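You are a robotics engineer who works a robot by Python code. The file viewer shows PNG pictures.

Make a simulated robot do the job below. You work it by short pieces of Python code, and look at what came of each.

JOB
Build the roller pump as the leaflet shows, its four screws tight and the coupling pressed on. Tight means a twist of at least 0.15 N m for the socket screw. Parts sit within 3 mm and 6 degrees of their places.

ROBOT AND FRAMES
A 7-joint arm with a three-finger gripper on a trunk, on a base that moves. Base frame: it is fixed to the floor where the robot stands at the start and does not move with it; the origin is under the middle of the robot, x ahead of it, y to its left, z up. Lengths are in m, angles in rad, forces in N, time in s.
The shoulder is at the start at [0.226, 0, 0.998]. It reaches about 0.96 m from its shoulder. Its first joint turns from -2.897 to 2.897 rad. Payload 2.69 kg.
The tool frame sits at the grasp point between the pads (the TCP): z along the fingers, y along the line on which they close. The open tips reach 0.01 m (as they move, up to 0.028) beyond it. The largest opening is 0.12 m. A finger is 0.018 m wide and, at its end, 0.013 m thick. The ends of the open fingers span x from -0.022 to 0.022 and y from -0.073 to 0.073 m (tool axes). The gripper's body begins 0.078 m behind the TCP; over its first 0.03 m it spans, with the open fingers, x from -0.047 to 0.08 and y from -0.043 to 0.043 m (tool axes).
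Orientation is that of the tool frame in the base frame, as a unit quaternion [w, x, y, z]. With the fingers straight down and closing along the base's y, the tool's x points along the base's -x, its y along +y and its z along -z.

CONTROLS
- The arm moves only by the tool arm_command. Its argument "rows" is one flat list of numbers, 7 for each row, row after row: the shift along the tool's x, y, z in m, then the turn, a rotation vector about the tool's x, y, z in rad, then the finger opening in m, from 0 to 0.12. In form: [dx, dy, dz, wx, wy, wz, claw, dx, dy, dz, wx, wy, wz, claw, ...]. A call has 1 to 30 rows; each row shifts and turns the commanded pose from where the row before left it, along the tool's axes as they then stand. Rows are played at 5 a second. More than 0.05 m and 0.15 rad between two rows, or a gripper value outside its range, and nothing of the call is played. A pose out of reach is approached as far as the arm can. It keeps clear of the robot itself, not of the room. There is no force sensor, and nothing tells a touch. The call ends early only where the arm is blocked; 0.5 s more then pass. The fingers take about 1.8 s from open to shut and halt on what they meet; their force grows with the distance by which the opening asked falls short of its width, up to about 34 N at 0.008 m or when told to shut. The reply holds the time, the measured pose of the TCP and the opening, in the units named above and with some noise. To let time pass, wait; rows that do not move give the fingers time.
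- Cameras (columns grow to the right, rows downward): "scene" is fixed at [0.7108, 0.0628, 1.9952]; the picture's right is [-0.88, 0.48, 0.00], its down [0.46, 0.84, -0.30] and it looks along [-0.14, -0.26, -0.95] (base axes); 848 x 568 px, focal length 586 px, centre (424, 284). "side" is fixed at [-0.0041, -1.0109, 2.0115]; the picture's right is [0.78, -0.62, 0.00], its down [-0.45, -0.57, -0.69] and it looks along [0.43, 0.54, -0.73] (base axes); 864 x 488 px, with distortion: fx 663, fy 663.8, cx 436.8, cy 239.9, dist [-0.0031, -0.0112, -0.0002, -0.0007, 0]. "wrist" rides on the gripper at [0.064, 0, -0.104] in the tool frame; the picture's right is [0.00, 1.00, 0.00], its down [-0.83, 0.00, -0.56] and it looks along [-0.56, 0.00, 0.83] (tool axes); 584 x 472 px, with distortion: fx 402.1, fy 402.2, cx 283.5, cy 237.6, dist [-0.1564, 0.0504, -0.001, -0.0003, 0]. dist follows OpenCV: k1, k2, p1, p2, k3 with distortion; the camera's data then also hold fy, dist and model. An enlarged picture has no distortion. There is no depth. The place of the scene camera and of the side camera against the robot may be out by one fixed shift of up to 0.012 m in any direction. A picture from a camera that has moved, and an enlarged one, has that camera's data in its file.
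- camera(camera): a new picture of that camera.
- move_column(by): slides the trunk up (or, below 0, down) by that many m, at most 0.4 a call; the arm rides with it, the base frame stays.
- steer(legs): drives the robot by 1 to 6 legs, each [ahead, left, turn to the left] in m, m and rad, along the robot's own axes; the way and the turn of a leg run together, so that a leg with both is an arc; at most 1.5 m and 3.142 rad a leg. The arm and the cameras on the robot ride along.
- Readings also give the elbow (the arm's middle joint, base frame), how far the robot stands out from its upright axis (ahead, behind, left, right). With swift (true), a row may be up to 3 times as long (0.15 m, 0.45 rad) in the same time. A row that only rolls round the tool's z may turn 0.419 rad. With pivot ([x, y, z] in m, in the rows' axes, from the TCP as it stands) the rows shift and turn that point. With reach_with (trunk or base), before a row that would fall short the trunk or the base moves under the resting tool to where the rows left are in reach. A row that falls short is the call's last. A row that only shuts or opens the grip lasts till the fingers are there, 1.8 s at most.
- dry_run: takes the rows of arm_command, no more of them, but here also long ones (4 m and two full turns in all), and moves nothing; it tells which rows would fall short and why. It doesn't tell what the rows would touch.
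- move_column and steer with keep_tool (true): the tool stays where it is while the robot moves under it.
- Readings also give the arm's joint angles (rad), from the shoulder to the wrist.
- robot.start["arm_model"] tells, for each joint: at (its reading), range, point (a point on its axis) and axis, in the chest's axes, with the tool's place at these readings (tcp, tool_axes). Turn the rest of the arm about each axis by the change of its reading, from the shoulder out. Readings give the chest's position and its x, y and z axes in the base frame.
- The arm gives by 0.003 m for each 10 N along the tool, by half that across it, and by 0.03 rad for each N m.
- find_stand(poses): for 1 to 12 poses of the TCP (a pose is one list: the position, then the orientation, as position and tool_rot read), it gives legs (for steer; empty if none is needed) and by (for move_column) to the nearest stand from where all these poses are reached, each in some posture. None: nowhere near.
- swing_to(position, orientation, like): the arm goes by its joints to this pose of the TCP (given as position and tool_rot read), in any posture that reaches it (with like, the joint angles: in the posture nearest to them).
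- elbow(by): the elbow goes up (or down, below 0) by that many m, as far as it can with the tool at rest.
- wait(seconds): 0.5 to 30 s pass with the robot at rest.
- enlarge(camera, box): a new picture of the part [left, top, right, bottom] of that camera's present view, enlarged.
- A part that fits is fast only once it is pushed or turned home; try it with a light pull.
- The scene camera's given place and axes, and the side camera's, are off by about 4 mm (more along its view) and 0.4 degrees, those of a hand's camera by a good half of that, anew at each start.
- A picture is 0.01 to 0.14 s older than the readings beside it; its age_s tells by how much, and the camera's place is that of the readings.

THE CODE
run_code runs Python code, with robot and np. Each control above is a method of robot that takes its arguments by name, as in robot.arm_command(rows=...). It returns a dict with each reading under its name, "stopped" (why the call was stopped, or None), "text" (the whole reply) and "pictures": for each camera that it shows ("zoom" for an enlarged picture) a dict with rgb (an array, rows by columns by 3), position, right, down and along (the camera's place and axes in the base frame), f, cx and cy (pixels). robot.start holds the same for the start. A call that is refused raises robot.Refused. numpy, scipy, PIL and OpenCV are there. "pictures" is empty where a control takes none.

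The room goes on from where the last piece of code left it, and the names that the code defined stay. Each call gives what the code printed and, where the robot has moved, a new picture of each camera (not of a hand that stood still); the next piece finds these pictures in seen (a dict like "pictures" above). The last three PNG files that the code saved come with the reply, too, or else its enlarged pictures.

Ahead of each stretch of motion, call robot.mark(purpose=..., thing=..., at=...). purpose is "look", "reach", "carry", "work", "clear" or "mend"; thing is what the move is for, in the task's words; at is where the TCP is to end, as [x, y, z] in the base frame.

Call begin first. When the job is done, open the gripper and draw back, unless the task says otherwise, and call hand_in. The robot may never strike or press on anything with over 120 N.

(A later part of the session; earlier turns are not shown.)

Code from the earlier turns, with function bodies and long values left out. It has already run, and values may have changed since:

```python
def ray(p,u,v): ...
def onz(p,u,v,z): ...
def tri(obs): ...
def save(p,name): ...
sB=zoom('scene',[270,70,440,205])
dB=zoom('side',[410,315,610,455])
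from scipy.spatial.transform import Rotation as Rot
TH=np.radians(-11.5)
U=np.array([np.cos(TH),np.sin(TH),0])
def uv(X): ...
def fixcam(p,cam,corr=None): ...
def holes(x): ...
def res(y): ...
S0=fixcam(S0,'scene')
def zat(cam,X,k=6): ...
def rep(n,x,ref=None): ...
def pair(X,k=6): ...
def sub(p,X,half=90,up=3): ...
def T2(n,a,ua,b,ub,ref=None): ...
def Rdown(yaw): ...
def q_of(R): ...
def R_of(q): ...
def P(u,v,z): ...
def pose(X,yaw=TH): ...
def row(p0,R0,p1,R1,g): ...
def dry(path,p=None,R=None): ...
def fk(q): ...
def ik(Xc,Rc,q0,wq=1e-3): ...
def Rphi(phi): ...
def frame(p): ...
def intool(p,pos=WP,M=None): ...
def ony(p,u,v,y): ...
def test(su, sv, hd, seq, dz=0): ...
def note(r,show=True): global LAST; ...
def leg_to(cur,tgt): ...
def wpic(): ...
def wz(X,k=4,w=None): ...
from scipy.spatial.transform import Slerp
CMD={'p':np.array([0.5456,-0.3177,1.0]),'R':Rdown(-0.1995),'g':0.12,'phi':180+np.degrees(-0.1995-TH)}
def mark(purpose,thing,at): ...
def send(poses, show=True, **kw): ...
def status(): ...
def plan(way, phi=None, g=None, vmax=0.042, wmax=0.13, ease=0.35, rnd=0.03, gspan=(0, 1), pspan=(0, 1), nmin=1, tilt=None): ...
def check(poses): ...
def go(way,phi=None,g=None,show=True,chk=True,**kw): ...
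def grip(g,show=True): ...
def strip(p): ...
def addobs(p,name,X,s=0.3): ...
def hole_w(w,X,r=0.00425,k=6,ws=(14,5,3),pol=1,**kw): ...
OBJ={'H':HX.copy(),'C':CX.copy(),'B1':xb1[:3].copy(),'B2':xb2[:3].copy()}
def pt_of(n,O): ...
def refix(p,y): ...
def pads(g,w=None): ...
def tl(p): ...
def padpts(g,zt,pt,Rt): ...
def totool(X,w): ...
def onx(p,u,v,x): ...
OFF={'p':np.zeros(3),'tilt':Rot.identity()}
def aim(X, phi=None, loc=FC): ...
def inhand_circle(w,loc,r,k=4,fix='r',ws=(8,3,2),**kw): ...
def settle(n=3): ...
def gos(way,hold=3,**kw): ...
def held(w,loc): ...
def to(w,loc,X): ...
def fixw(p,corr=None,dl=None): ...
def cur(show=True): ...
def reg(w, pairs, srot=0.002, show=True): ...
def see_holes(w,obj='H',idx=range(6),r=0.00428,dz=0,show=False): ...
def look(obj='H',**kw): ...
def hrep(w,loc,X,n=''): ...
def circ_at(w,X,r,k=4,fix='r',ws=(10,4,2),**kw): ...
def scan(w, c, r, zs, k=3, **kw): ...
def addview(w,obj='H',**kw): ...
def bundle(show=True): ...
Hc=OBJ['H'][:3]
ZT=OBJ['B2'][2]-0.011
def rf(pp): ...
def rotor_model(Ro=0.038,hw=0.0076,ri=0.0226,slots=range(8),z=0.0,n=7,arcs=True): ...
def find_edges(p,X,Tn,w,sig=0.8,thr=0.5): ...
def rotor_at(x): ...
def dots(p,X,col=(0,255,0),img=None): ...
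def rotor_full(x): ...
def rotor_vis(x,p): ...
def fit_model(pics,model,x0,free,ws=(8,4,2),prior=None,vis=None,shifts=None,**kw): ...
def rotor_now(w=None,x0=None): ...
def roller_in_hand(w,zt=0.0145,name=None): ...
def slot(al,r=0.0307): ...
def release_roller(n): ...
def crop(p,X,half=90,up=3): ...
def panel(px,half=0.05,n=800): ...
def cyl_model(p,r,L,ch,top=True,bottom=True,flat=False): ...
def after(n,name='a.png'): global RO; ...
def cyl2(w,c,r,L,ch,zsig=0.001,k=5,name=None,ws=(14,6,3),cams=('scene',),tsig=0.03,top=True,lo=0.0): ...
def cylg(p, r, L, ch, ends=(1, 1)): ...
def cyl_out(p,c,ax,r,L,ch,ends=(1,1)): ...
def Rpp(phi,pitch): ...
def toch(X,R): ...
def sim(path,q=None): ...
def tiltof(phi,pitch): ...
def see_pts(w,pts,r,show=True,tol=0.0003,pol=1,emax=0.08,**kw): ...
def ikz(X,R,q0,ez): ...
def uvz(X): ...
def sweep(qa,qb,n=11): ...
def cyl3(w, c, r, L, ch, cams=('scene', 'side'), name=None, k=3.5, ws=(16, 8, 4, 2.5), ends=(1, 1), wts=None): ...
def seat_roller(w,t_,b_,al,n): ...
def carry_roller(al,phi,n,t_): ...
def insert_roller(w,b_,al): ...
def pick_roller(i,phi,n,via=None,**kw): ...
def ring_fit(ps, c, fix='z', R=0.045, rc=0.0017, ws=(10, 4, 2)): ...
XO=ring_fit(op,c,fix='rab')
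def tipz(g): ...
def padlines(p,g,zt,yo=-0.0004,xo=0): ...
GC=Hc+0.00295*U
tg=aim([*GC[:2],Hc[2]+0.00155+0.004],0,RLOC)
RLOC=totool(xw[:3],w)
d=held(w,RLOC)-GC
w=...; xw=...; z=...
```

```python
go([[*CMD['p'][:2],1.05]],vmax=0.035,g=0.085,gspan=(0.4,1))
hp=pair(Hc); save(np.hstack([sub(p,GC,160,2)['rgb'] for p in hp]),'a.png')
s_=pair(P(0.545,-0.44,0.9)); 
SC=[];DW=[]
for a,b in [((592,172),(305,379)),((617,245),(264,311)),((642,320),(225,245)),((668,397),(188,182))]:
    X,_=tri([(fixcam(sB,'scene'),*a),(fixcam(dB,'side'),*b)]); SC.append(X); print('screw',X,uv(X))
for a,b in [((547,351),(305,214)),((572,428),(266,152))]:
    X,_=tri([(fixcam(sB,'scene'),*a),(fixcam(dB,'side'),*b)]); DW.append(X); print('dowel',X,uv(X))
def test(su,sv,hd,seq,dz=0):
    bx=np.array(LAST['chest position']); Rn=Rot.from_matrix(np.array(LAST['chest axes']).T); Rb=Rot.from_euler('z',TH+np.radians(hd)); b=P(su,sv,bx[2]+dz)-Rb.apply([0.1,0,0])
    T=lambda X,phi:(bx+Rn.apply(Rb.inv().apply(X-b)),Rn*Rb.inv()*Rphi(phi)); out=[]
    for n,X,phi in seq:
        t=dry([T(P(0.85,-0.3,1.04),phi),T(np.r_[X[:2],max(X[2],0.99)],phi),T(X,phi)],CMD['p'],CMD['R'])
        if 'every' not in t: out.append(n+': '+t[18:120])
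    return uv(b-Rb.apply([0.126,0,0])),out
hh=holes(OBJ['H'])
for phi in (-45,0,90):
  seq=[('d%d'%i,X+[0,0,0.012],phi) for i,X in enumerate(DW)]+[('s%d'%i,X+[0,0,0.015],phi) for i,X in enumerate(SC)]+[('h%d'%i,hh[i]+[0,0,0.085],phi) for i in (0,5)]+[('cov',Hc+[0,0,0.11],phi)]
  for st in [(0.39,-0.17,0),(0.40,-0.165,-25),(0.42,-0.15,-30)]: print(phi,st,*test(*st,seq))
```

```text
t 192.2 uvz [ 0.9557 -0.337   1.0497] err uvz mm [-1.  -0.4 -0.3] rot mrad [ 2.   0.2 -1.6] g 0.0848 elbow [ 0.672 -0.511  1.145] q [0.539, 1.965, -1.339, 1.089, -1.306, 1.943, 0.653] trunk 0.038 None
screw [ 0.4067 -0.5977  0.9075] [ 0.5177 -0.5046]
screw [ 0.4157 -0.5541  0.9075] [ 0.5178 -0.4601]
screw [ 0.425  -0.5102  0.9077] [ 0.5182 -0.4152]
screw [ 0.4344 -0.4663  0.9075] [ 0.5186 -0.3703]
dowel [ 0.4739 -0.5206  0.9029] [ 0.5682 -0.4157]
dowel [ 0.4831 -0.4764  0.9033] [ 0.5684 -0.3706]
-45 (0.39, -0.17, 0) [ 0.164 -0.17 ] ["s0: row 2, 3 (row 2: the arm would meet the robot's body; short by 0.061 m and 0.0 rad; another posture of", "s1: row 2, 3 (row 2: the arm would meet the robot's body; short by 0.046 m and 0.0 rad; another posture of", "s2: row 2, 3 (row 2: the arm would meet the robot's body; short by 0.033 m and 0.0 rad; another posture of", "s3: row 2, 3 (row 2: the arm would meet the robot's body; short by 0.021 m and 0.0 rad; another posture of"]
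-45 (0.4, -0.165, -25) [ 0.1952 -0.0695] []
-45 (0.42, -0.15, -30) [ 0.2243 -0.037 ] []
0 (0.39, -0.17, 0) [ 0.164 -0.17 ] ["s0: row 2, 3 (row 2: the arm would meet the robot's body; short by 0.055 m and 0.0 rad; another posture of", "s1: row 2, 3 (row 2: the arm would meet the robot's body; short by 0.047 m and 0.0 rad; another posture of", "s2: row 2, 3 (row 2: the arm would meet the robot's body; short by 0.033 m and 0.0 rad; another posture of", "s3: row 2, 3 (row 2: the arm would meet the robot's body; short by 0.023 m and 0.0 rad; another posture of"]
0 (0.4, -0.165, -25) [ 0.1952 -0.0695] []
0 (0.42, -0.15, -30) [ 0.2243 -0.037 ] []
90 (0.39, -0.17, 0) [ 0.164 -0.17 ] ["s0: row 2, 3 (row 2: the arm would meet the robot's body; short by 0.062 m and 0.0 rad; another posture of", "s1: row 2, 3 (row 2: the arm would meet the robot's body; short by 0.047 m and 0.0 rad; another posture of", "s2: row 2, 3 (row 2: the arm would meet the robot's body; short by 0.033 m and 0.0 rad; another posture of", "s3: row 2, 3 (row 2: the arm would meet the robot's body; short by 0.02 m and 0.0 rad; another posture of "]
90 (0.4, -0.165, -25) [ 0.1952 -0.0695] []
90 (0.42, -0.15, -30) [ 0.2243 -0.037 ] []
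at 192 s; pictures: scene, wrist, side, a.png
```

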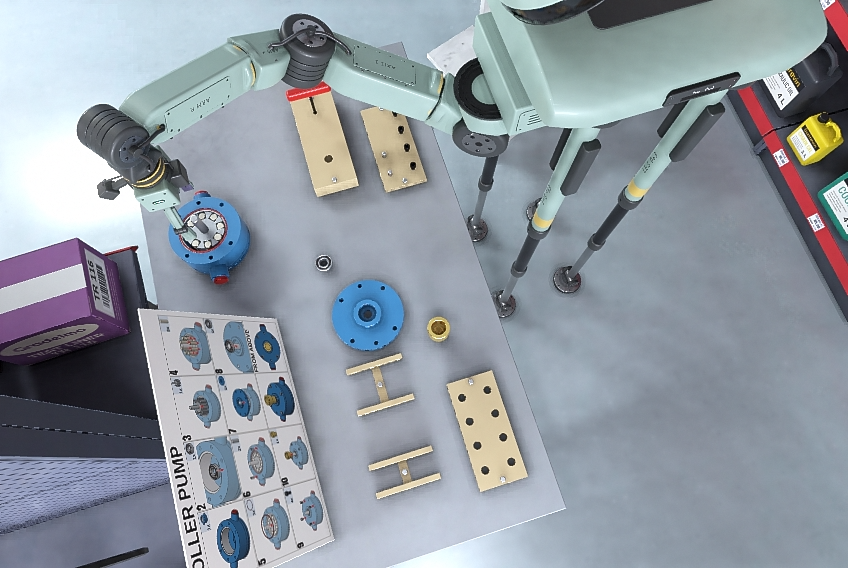

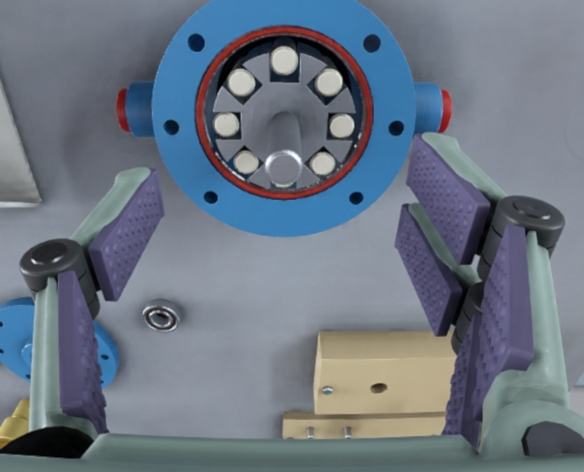

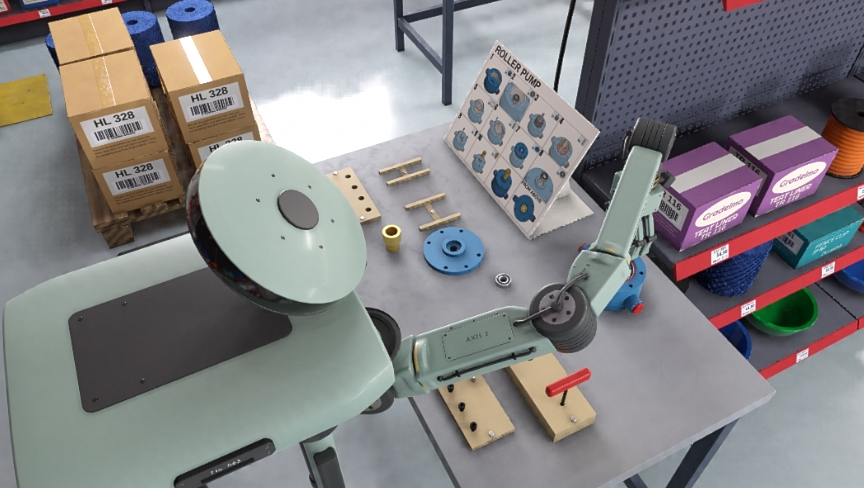

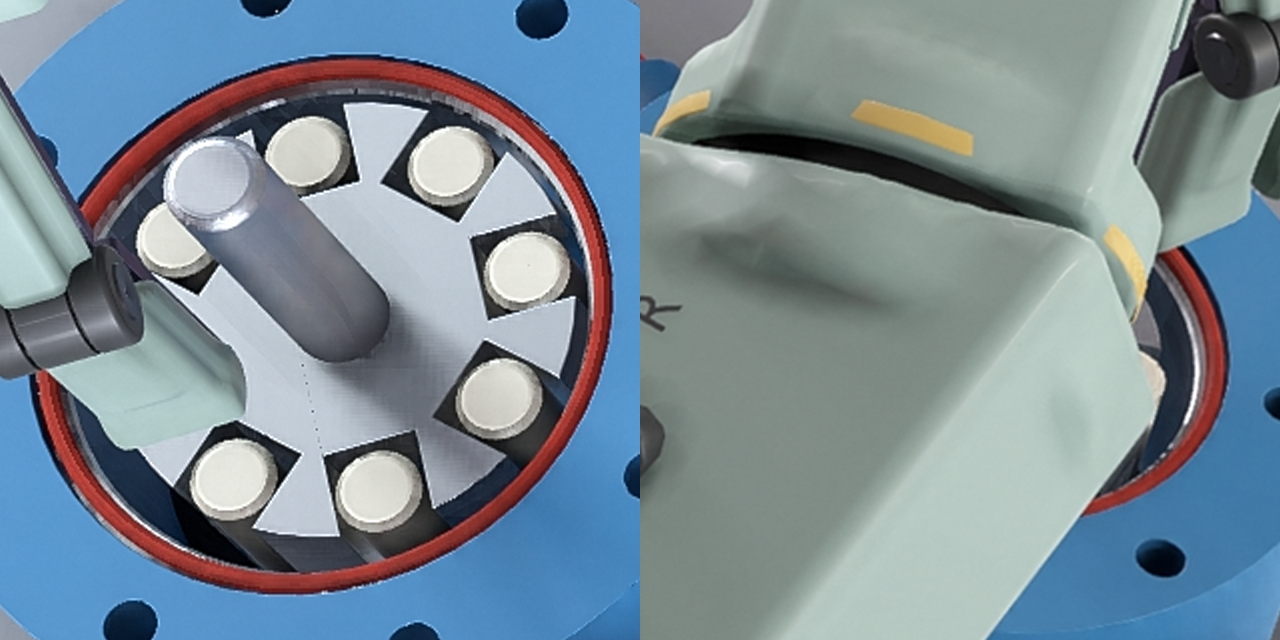

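```python
S1=fixcam(S0,'scene'); b0=np.array([*LAST['robot x, y, heading'][:2],0]); print(uv(b0))
for px in [(478,229),(505,305),(566,280),(535,210)]: print('wheel',uv(onz(S1,*px,0.02)-b0))
# front left leg: a line in the scene picture, taken to lie in the upright plane through its foot and the robot's axis
f=onz(S1,505,305,0.02)-b0; nrm=np.cross(f,[0,0,1])
for px in [(520,270),(541,222),(562,178),(583,135)]:
    o,d=ray(S1,*px); X=o+d*((b0-o)@nrm)/(d@nrm); print('leg',uv(X-b0),X[2])
print('edge',uv(onz(S1,565,508,ZT)),uv(onz(S1,402,42,ZT)))
seq=[('d%d'%i,X+[0,0,0.012],phi) for phi in (-45,) for i,X in enumerate(DW)]+[('s%d'%i,X+[0,0,0.015],-45) for i,X in enumerate(SC)]+[('h%d'%i,hh[i]+[0,0,0.16],0) for i in (4,5)]+[('cov',OBJ['C'][:3]+[0,0,0.028],0),('coup',P(0.578,-0.018,0.945),0),('key',P(0.683,-0.547,1.01),0)]
print(test(0.41,-0.165,-25,seq)); print(test(0.41,-0.165,-25,seq,dz=0.03))
```

```text
[ 0.1459 -0.3733]
wheel [ 0.0962 -0.1419]
wheel [0.1003 0.1574]
wheel [-0.1372  0.1366]
wheel [-0.1285 -0.1496]
leg [0.0825 0.1296] 0.3109495234209734
leg [0.0672 0.1055] 0.6156585649873552
leg [0.066  0.1036] 0.8523790602703001
leg [0.0672 0.1055] 1.0298917572302548
edge [0.4592 0.354 ] [ 0.4452 -0.6923]
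(array([ 0.2052, -0.0695]), [])
(array([ 0.2052, -0.0695]), ['s3: row 3 (row 3: joint 4 at its end (1 is at the shoulder); short by 0.012 m and 0.0 rad; the last pose i', 'coup: row 3 (row 3: joint 4 at its end (1 is at the shoulder); short by 0.005 m and 0.0 rad; the last pose i'])
at 192 s; pictures: scene, wrist, side
```

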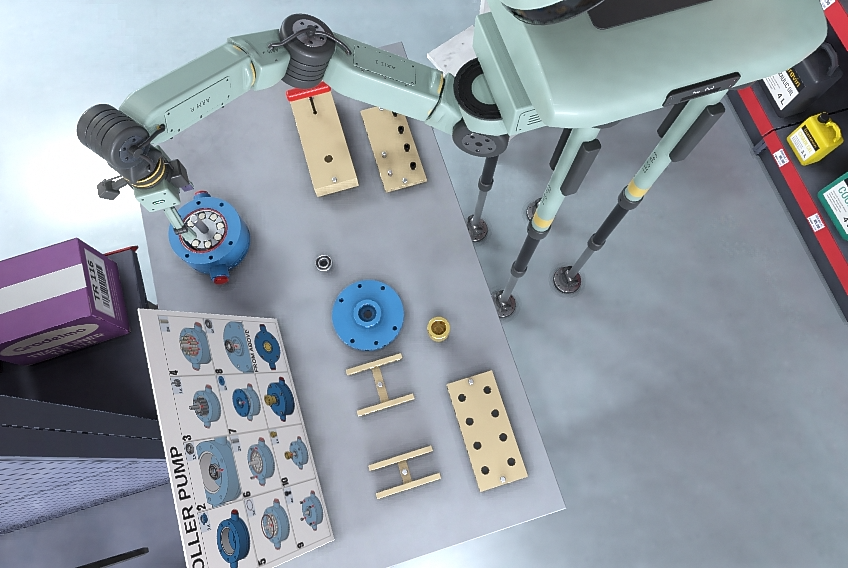

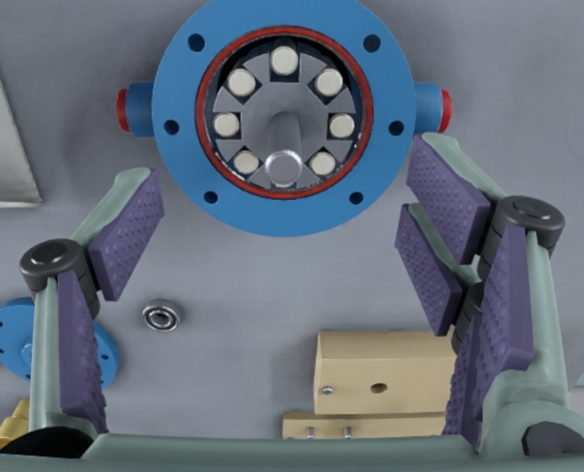

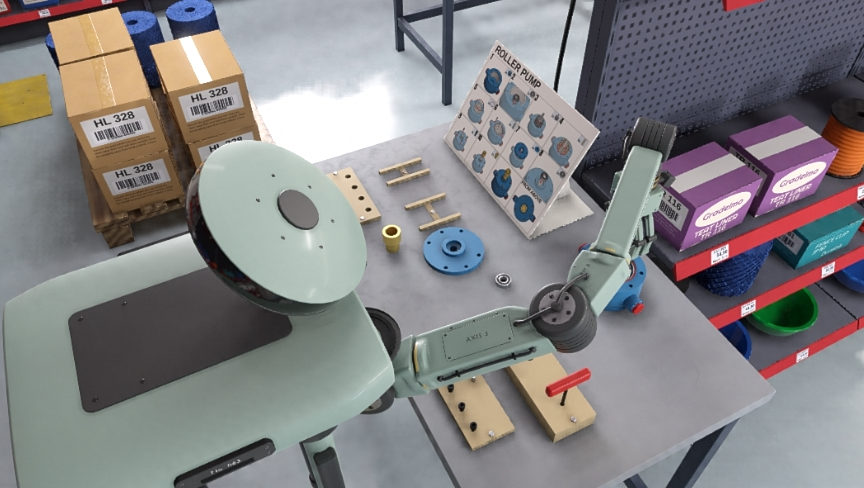

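```python
def drive(su,sv,hd):
    w0=look(); b=P(su,sv,0)-Rot.from_euler('z',TH+np.radians(hd)).apply([0.226,0,0])
    ch=np.array(LAST['chest position']); ax=np.array(LAST['chest axes'][0]); h0=np.arctan2(ax[1],ax[0]); c0=ch-0.126*ax
    r=note(robot.steer(legs=[leg_to([c0[0],c0[1],h0],[b[0],b[1],TH+np.radians(hd)])]),False); print(r['stopped'],r['robot x, y, heading'],b)
    w1=cur(False); o=see_holes(w1); w1=reg(w1,o,show=False) if len(o)>=2 else w1
    dy=Rot.from_matrix(w1['Rt']@w0['Rt'].T).as_rotvec()[2]; B=Rot.from_euler('z',dy)
    CMD['p']=np.r_[(w1['pt']+B.apply(CMD['p']-w0['pt']))[:2],CMD['p'][2]]; CMD['R']=B*CMD['R']; CMD['phi']+=np.degrees(dy); print(len(o),np.degrees(dy)); status(); return look()
mark('reach','dowel pin 1',DW[1]+[0,0,0.016])
w=drive(0.415,-0.165,-25)
s_=pair(DW[1]); save(np.hstack([sub(p,(DW[1]+SC[3])/2,110,3)['rgb'] for p in s_]),'a.png')
```

```text
reg n 6 dt uvz [-1.17  0.33  0.88] dw [ 1.8  0.2 -0.3] res mm 0.019 off [-2.15 -1.13 -1.08] tilt [3.5 2.5 1.8]
None [0.1929, -0.1062, -0.642] [ 0.1921 -0.11    0.    ]
5 -25.250017992962977
t 195.2 uvz [ 0.9605 -0.3842  1.0503] err uvz mm [-0.3  0.4  0.3] rot mrad [-0.2 -2.  -1.5] g 0.0848 elbow [ 0.629 -0.418  1.142] q [0.538, 1.965, -1.339, 1.089, -1.306, 1.943, 0.653] trunk 0.037 None
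reg n 5 dt uvz [-1.12  0.02 -0.38] dw [0.5 0.4 0.1] res mm 0.019 off [-2.43 -0.11 -1.1 ] tilt [3.3 0.4 1.8]
at 195 s; pictures: scene, wrist, side, a.png
```

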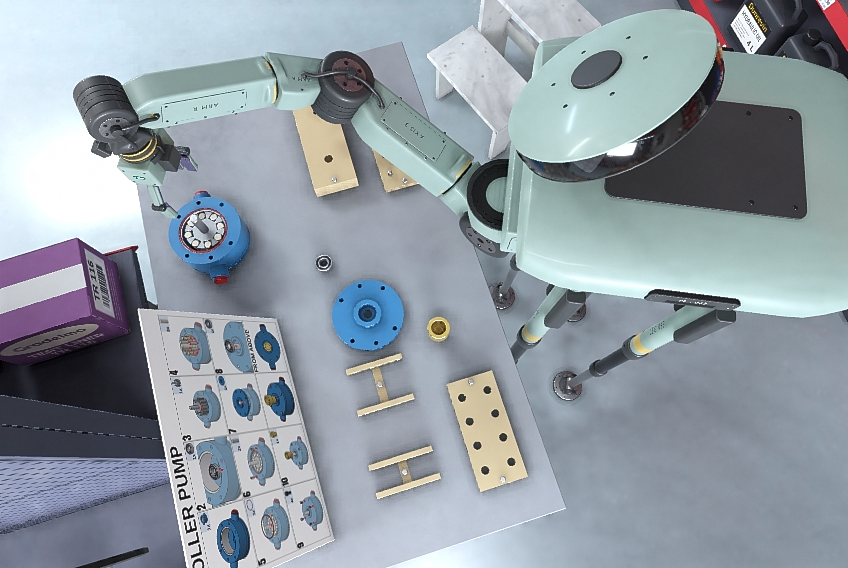

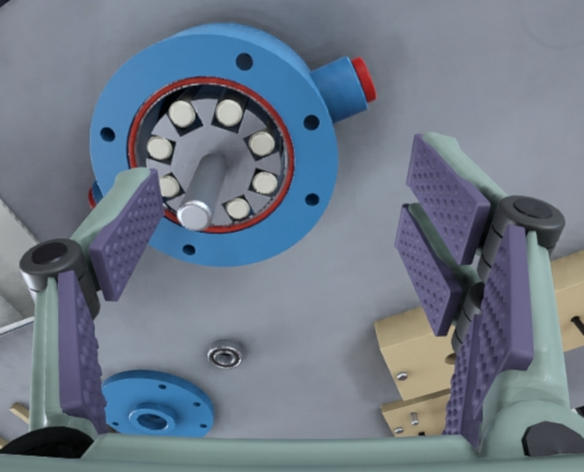

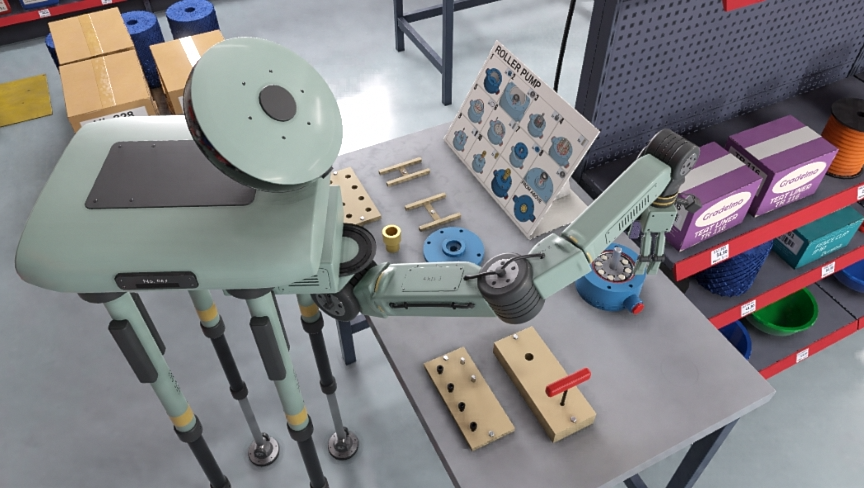

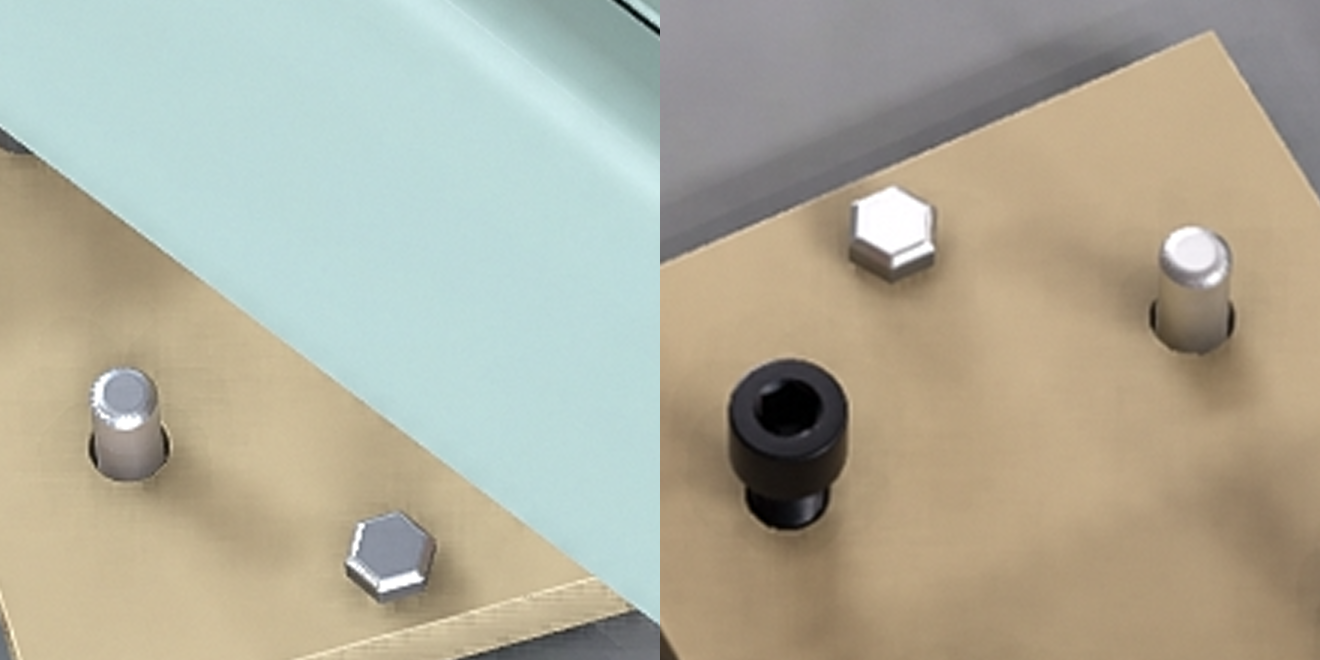

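```python
XD=0.0068
def pin_seen(w,c,r,L,ch,ws=(45,14,6,3),name=None,k=6):
    z=wz(c-[0,0,L*0.35],k,w); m=cyl_model(z,r,L,ch,bottom=False); x=fit_model([z],m,np.r_[c,0,0],[0,1],ws=ws,sig=1.5)
    print('seen in tool',np.round(1000*totool(x[:3],w),2),'shift',np.round(1000*uv(x[:3]-c),2),round(fit_model.err,2),fit_model.n)
    if name: save(dots(z,m(x)[0]),name)
    return x[:3]
OFF['p']=np.array([-0.0015,0,-0.0005]); ZD=0.9032
c=np.r_[DW[0][:2],ZD]; tg=aim(c+[0,0,0.0284+0.002],0,[XD,-0.0005,0]); mark('reach','dowel pin 1',tg-[0,0,0.0125])
w=gos([P(0.72,-0.39,1.03),[*tg[:2],0.99],tg],phi=0,g=0.02,rnd=[0.1,0.04],hold=4,show=True)
xd=pin_seen(w,c,0.004,0.013,0.0013,name='a.png'); save(wz(c,2,w),'b.png')
```

```text
t 198.9 uvz [ 0.5607 -0.4133  0.9339] err uvz mm [-2.2  2.5 -0.2] rot mrad [ 0.2 -2.  -1.6] g 0.0208 elbow [ 0.207 -0.444  1.102] q [1.868, 1.815, -1.087, 2.377, -1.049, 1.707, 0.171] trunk 0.037 None
cam-cmd uvz mm [-3.56  0.69 -0.03] rot mrad [2.3 4.2 2.1] pt uvz [ 0.5593 -0.4152  0.9341]
seen in tool [ 7.58  0.96 30.83] shift [-1.44 -0.39] 0.63 69
at 199 s; pictures: scene, wrist, side, a.png, b.png
```

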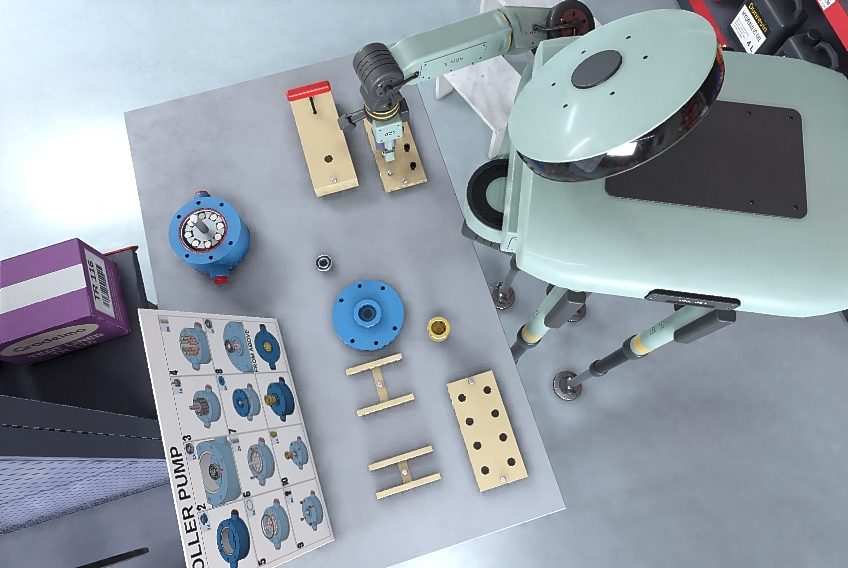

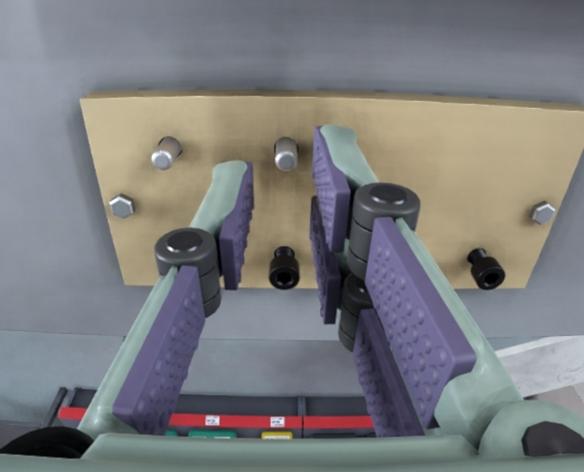

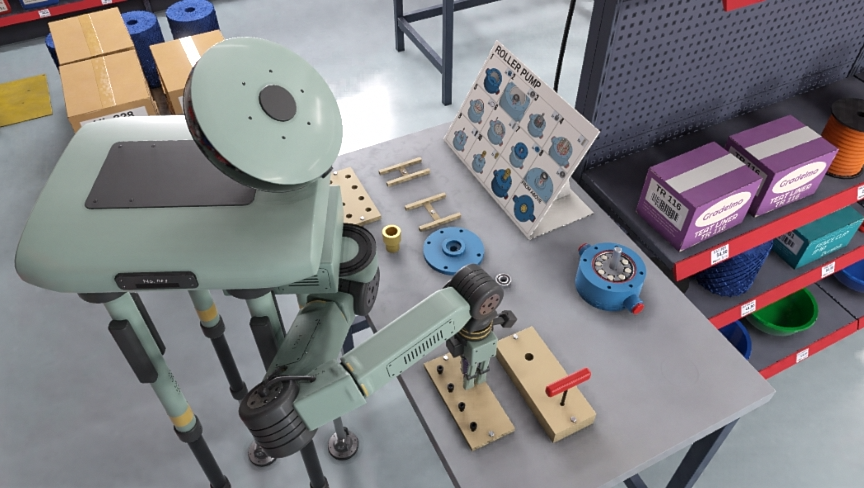

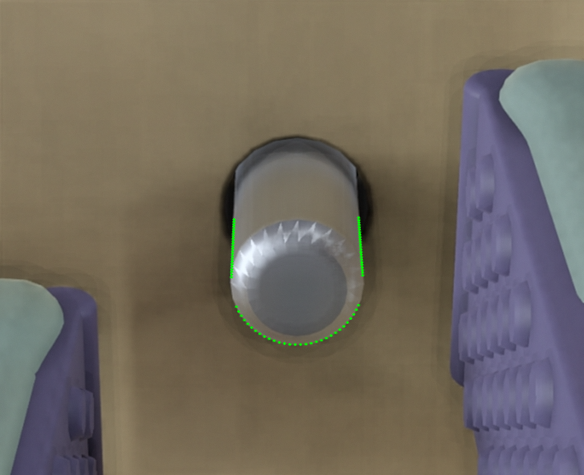

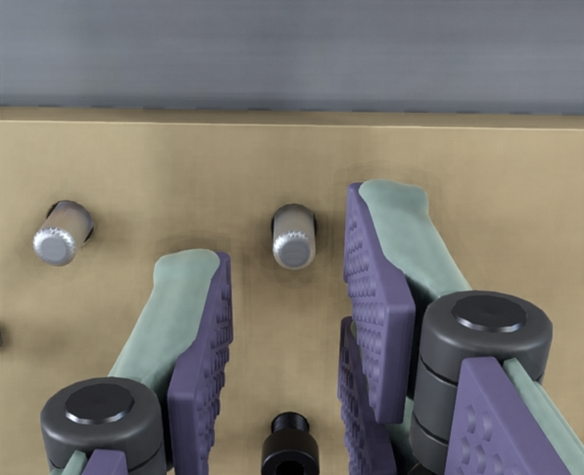

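```python
xd2=pin_seen(w,np.r_[DW[1][:2],ZD]+(xd-c),0.004,0.013,0.0013,ws=(14,6,3),name='b.png')
sc=0.045/np.linalg.norm(xd2-xd); print(sc); xdc=w['position']+(xd-w['position'])*sc; print(1000*totool(xdc,w))
w=gos([to(w,[XD,-0.0005,0.0180],xdc)],g=0.015,vmax=0.006,hold=3)
xd=pin_seen(w,held(w,[XD,-0.0005,0.018]),0.004,0.011,0.0013,ws=(20,6,3),name='a.png')
```

```text
seen in tool [  8.18 -44.58  30.94] shift [0.29 0.43] 0.46 56
0.9880583011156622
[ 8.2521  0.9464 29.2253]
cam-cmd uvz mm [-2.2   1.77 -0.04] rot mrad [0.3 0.4 2.1] pt uvz [ 0.5621 -0.4155  0.9228]
seen in tool [ 6.63  0.23 18.  ] shift [-0.17 -0.73] 0.04 78
at 200 s; pictures: scene, wrist, side, b.png, a.png
```

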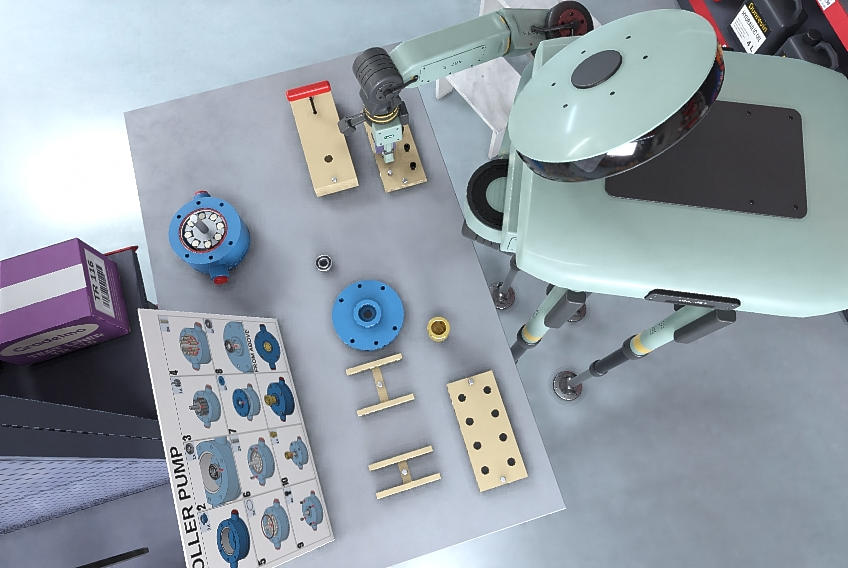

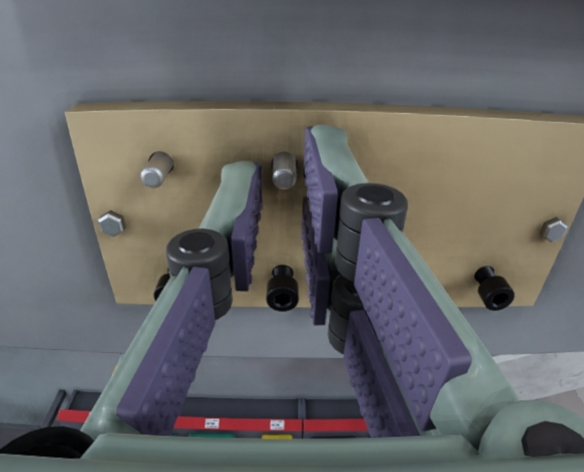

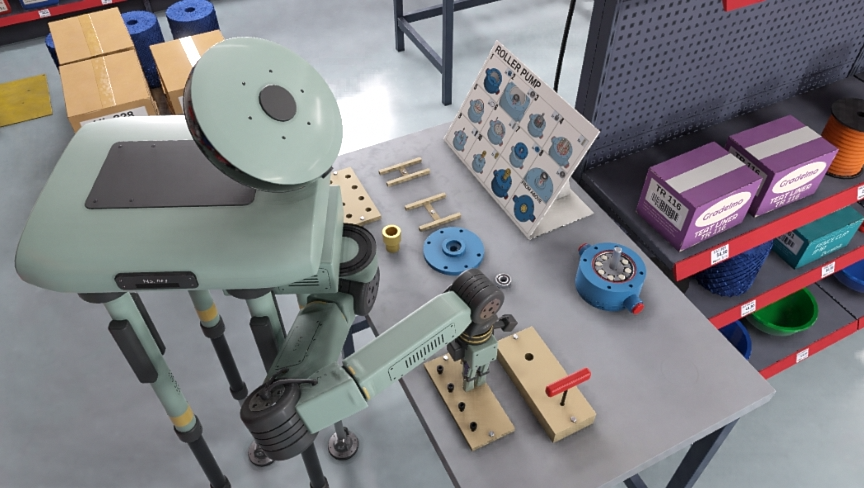

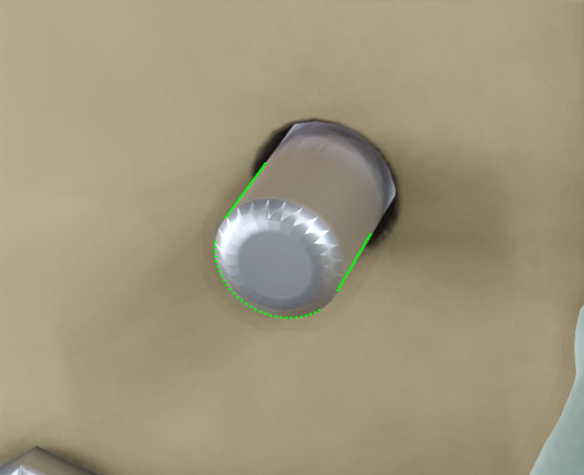

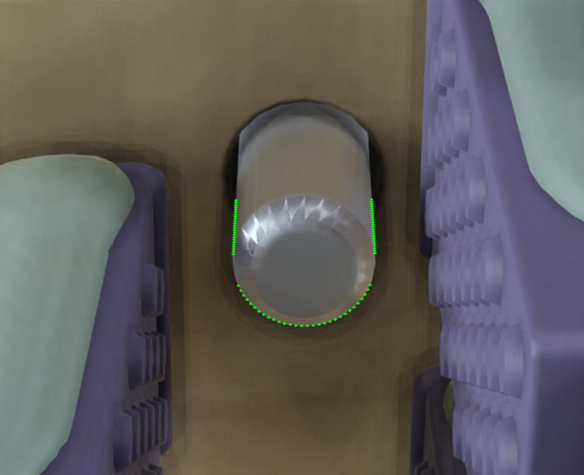

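```python
def close_on(w,loc,X,g):
    t=to(w,loc,X); send([(t,CMD['R'],CMD['g']),(t,CMD['R'],g)],False); grip(g,False) if False else settle(3)
    print('grip',LAST['grip_width'])
close_on(w,[0.0067,-0.0003,0.018],xd,0.001)
mark('carry','dowel pin 1',holes(OBJ['H'])[0]+[0,0,0.03])
w=gos([CMD['p']+[0,0,0.018]],vmax=0.006,hold=1,show=True)
t_,b_=cyl2(w,held(w,[0.0067,-0.0005,0.018]),0.004,0.024,0.0013,zsig=0.0002,tsig=0.03,cams=('side',),k=6,name='a.png')
```

```text
grip 0.0079
t 203.0 uvz [ 0.5629 -0.4164  0.9416] err uvz mm [-1.3  1.4  0.7] rot mrad [-1.8 -2.2 -1.6] g 0.0079 elbow [ 0.211 -0.445  1.104] q [1.861, 1.824, -1.077, 2.36, -1.038, 1.716, 0.166] trunk 0.037 None
cam-cmd uvz mm [-1.78  2.34 -0.5 ] rot mrad [0.9 1.  0.4] pt uvz [ 0.5624 -0.4155  0.9404]
top [ 5.87 -0.3  17.96] bottom [ 6.26 -0.91 41.95] med 0.51 n 102
at 203 s; pictures: scene, wrist, side, a.png
```

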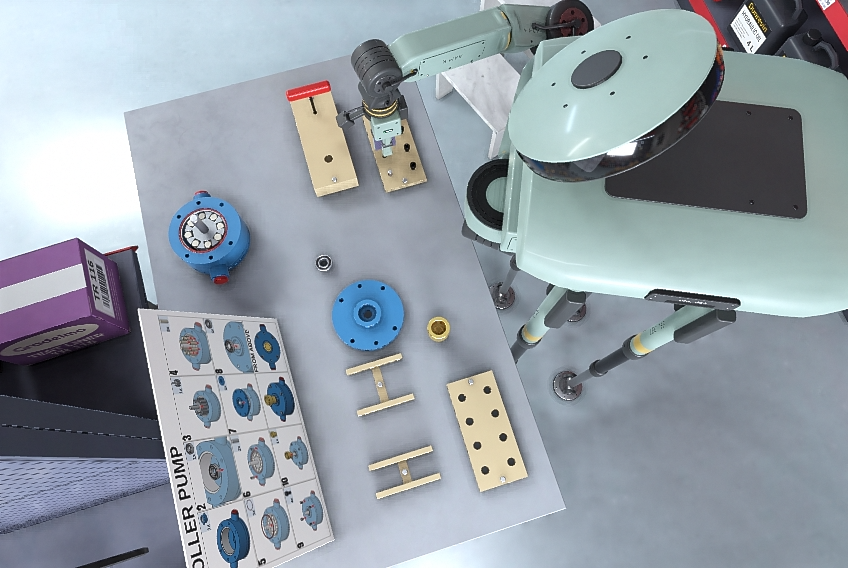

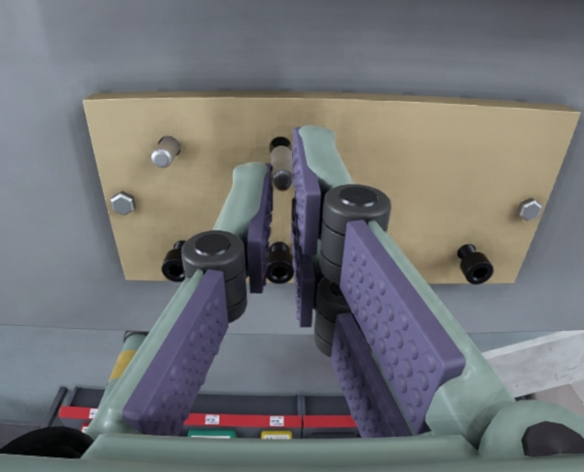

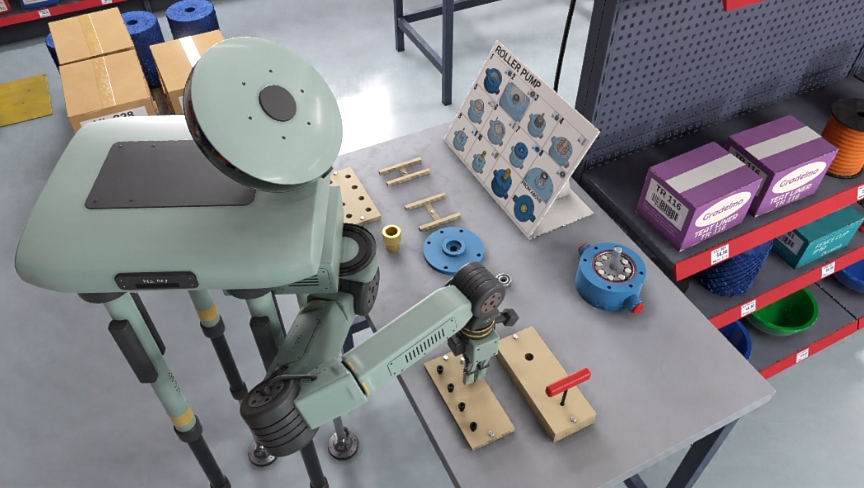

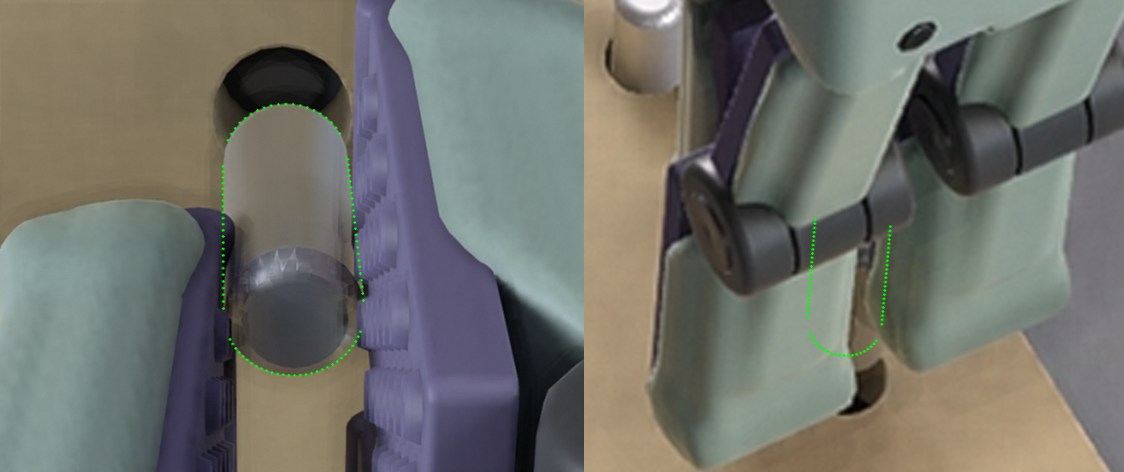

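```python
hh=holes(OBJ['H']); OFF['p']=np.array([-0.002,0,-0.001]); PHI=-60
tg=aim(hh[0]+[0,0,0.006],PHI,b_)
w=gos([CMD['p']+[0.005,0,0.07],P(0.78,-0.40,1.025),[*tg[:2],1.025],tg],phi=PHI,rnd=[0.05,0.1,0.025],pspan=(0.3,0.85),vmax=0.038,hold=5,show=True); w=look(show=True)
t_,b_=cyl2(w,held(w,t_),0.004,0.024,0.0013,zsig=0.001,tsig=0.03,cams=('scene',),k=6,name='a.png'); hrep(w,b_,hh[0]); print('axis',1000*uv((held(w,t_)-held(w,b_))/0.024))
```

```text
t 207.7 uvz [ 0.9488 -0.392   0.9945] err uvz mm [-1.1  0.2  0. ] rot mrad [0.  0.  0.9] g 0.0079 elbow [ 0.599 -0.436  1.153] q [0.646, 1.995, -1.503, 1.26, -1.18, 1.756, 1.274] trunk 0.037 None
cam-cmd uvz mm [-0.29  1.96 -0.16] rot mrad [3.2 1.7 5.8] pt uvz [ 0.9496 -0.3903  0.9943]
H 0 [1.67 1.78] r 4.39 err 0.031 49 False
H 1 [-1.6  -0.74] r 4.53 err 0.086 30 False
H 2 [1.28 2.72] r 4.31 err 0.022 72 True
H 3 [-25.4   -0.37] r 27.48 err 0.055 7 False
H 4 [2.11 2.61] r 4.33 err 0.044 72 True
H 5 [2.09 1.83] r 4.34 err 0.037 72 True
reg n 3 dt uvz [-1.99 -1.21 -1.46] dw [ 0.  -0.8  0.3] res mm 0.006 off [-2.28  0.74 -1.62] tilt [3.3 0.9 6.2]
top [ 5.69 -0.33 18.17] bottom [ 6.18 -0.82 42.16] med 0.42 n 111
 held - target uvz mm [-0.45  1.32  5.16]
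axis [-26.8948   4.0517]
at 208 s; pictures: scene, wrist, side, a.png
```

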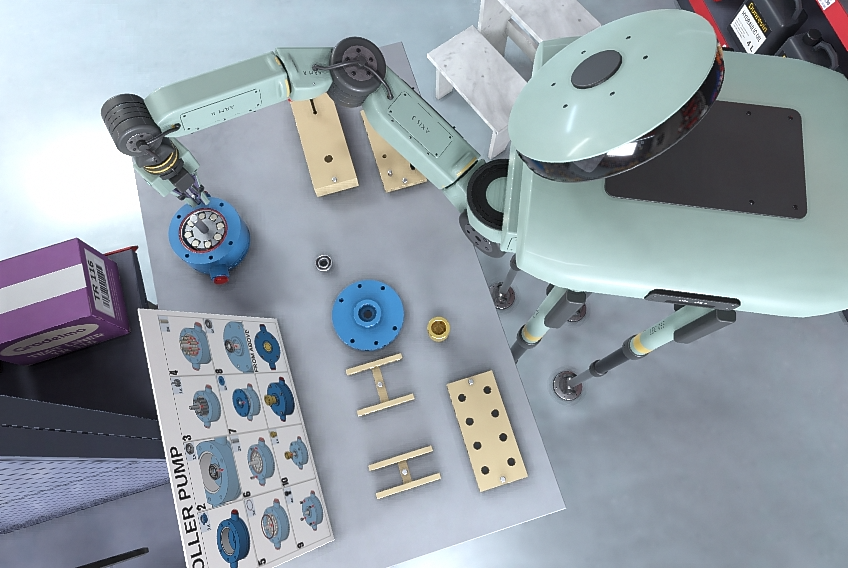

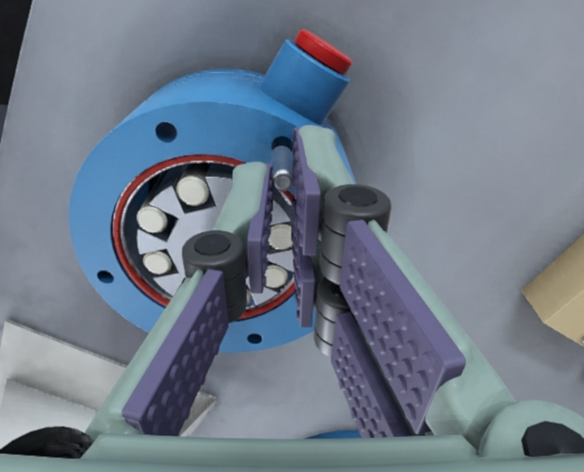

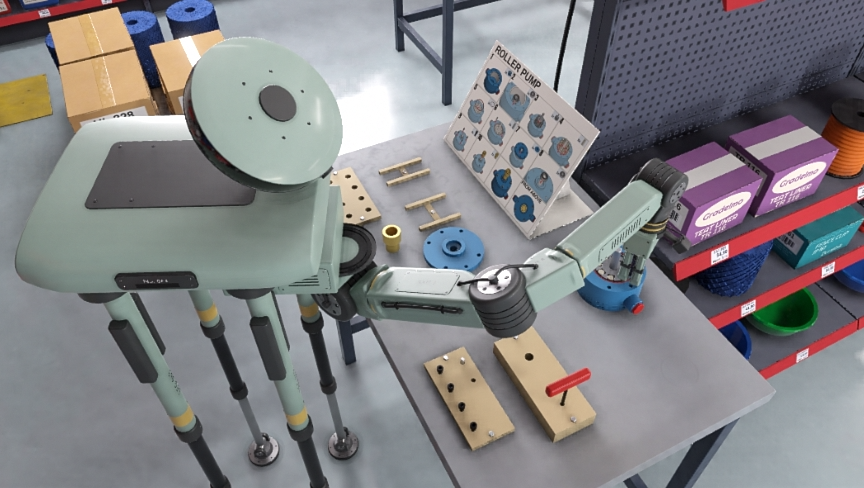

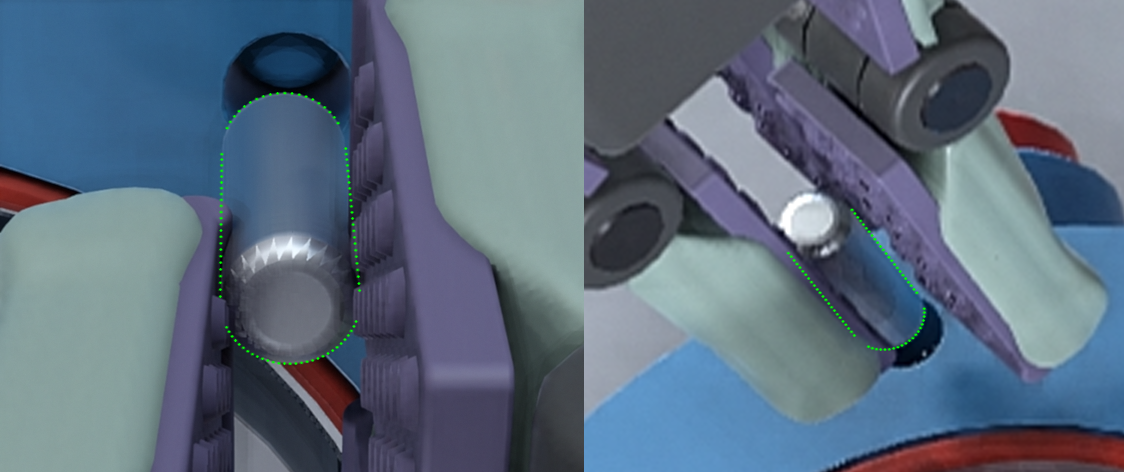

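```python
def align(w,t_,b_,X,hold=4,frac=1.0,dyaw=0.0,n=2):
    ax=held(w,t_)-held(w,b_); ax/=np.linalg.norm(ax); dR=Rot.from_euler('z',dyaw)*Rot.from_rotvec(frac*np.cross(ax,[0,0,1]))
    p=np.array(X)-dR.apply(w['Rt']@b_)-OFF['p']; R1=dR*CMD['R']; p0_,R0_=CMD['p'],CMD['R']; sl=Slerp([0,1],Rot.concatenate([R0_,R1]))
    send([(p0_+(p-p0_)*s,sl(s),CMD['g']) for s in np.linspace(0,1,n+1)[1:]]+[(p,R1,CMD['g'])]*hold,False); CMD['phi']+=np.degrees(dyaw)
align(w,t_,b_,hh[0]+[0,0,0.0015]); w=look()
t_,b_=cyl2(w,held(w,t_),0.004,0.024,0.0013,zsig=0.0003,tsig=0.03,cams=('scene',),k=6,name='a.png',ws=(6,3)); hrep(w,b_,hh[0]); print('axis',1000*uv((held(w,t_)-held(w,b_))/0.024))
```

```text
reg n 3 dt uvz [-0.69  0.22 -1.22] dw [ 0.1 -0.7 -0.4] res mm 0.005 off [-2.41  0.42 -1.42] tilt [ 9.1 21.5  5.9]
top [ 5.66 -0.33 18.27] bottom [ 6.14 -0.84 42.26] med 0.35 n 112
 held - target uvz mm [ 0.13 -0.2   1.6 ]
axis [-6.7623 -2.474 ]
at 209 s; pictures: scene, wrist, side, a.png
```

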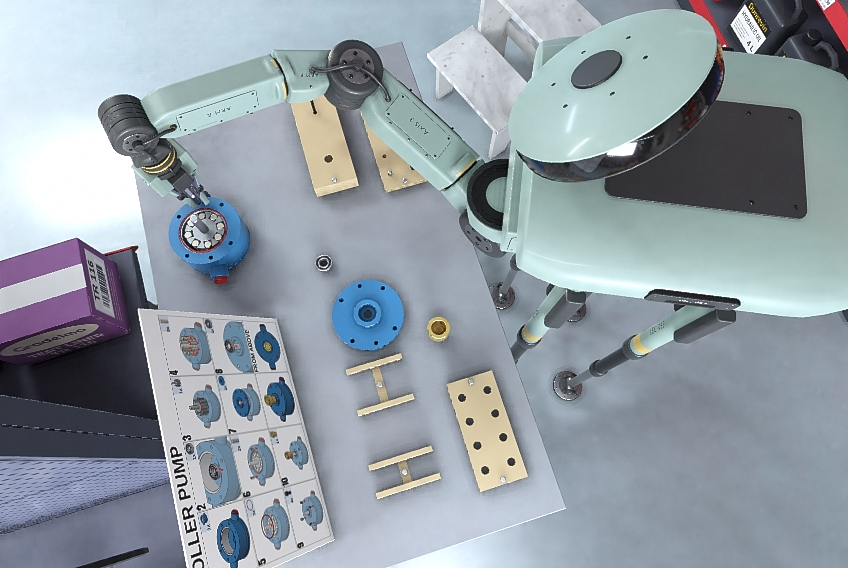

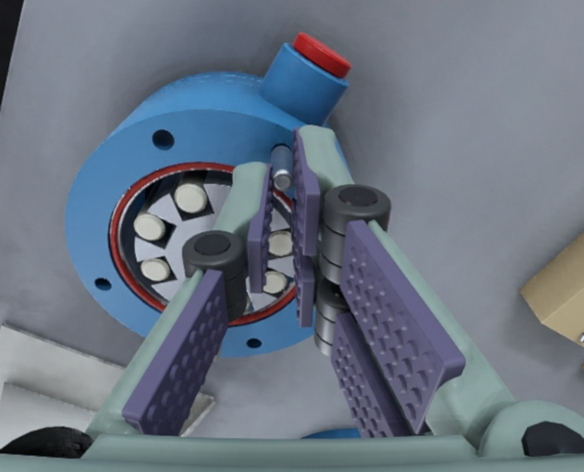

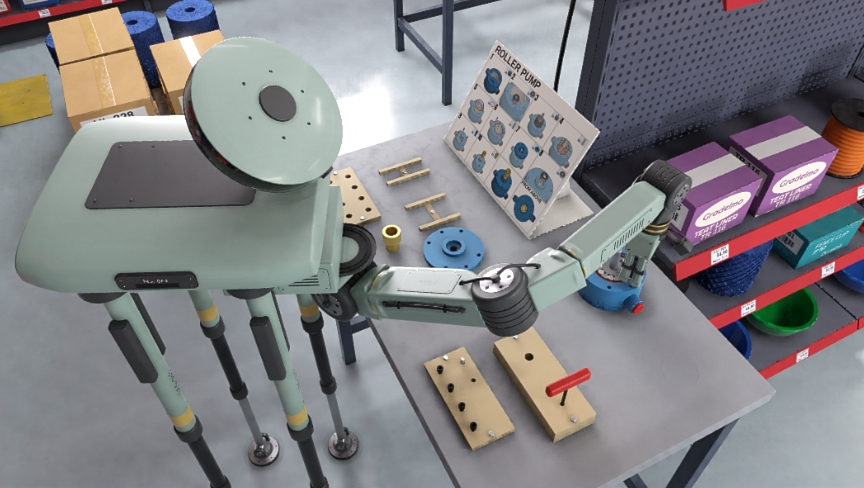

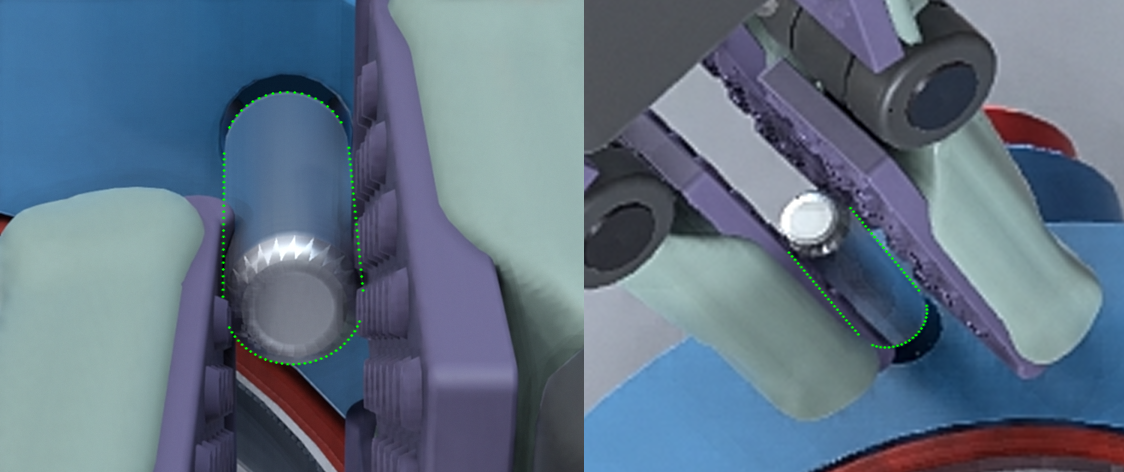

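```python
def top_in_hand(w,t_,r=0.004,ch=0.0013,L=0.010,name=None):
    # slip along the pin's own axis, from the far outline of its top
    c=held(w,t_); z=wz(c-[0,0,0.004],6,w); m=cyl_model(z,r,L,ch,bottom=False); x=fit_model([z],m,np.r_[c,0,0],[2],ws=(25,8,3),sig=1.5)
    if name: save(dots(z,m(x)[0]),name)
    return totool(x[:3],w)
gos([to(w,b_,hh[0]-[0,0,0.0123])],vmax=0.003,hold=3); w=look(); hrep(w,b_,hh[0]); print(1000*top_in_hand(w,t_,name='a.png'))
```

```text
cam-cmd uvz mm [-1.19  1.79  0.23] rot mrad [ 5.2 -7.2  6.3] pt uvz [ 0.9502 -0.3917  0.9773]
reg n 3 dt uvz [-1.06 -1.35 -0.88] dw [-0.3  2.  -0.7] res mm 0.009 off [-2.25  0.44 -0.64] tilt [ 8.9 21.7  5.7]
 held - target uvz mm [  0.15   0.   -11.53]
[ 5.663  -0.3325 18.3052]
at 211 s; pictures: scene, wrist, side, a.png
```

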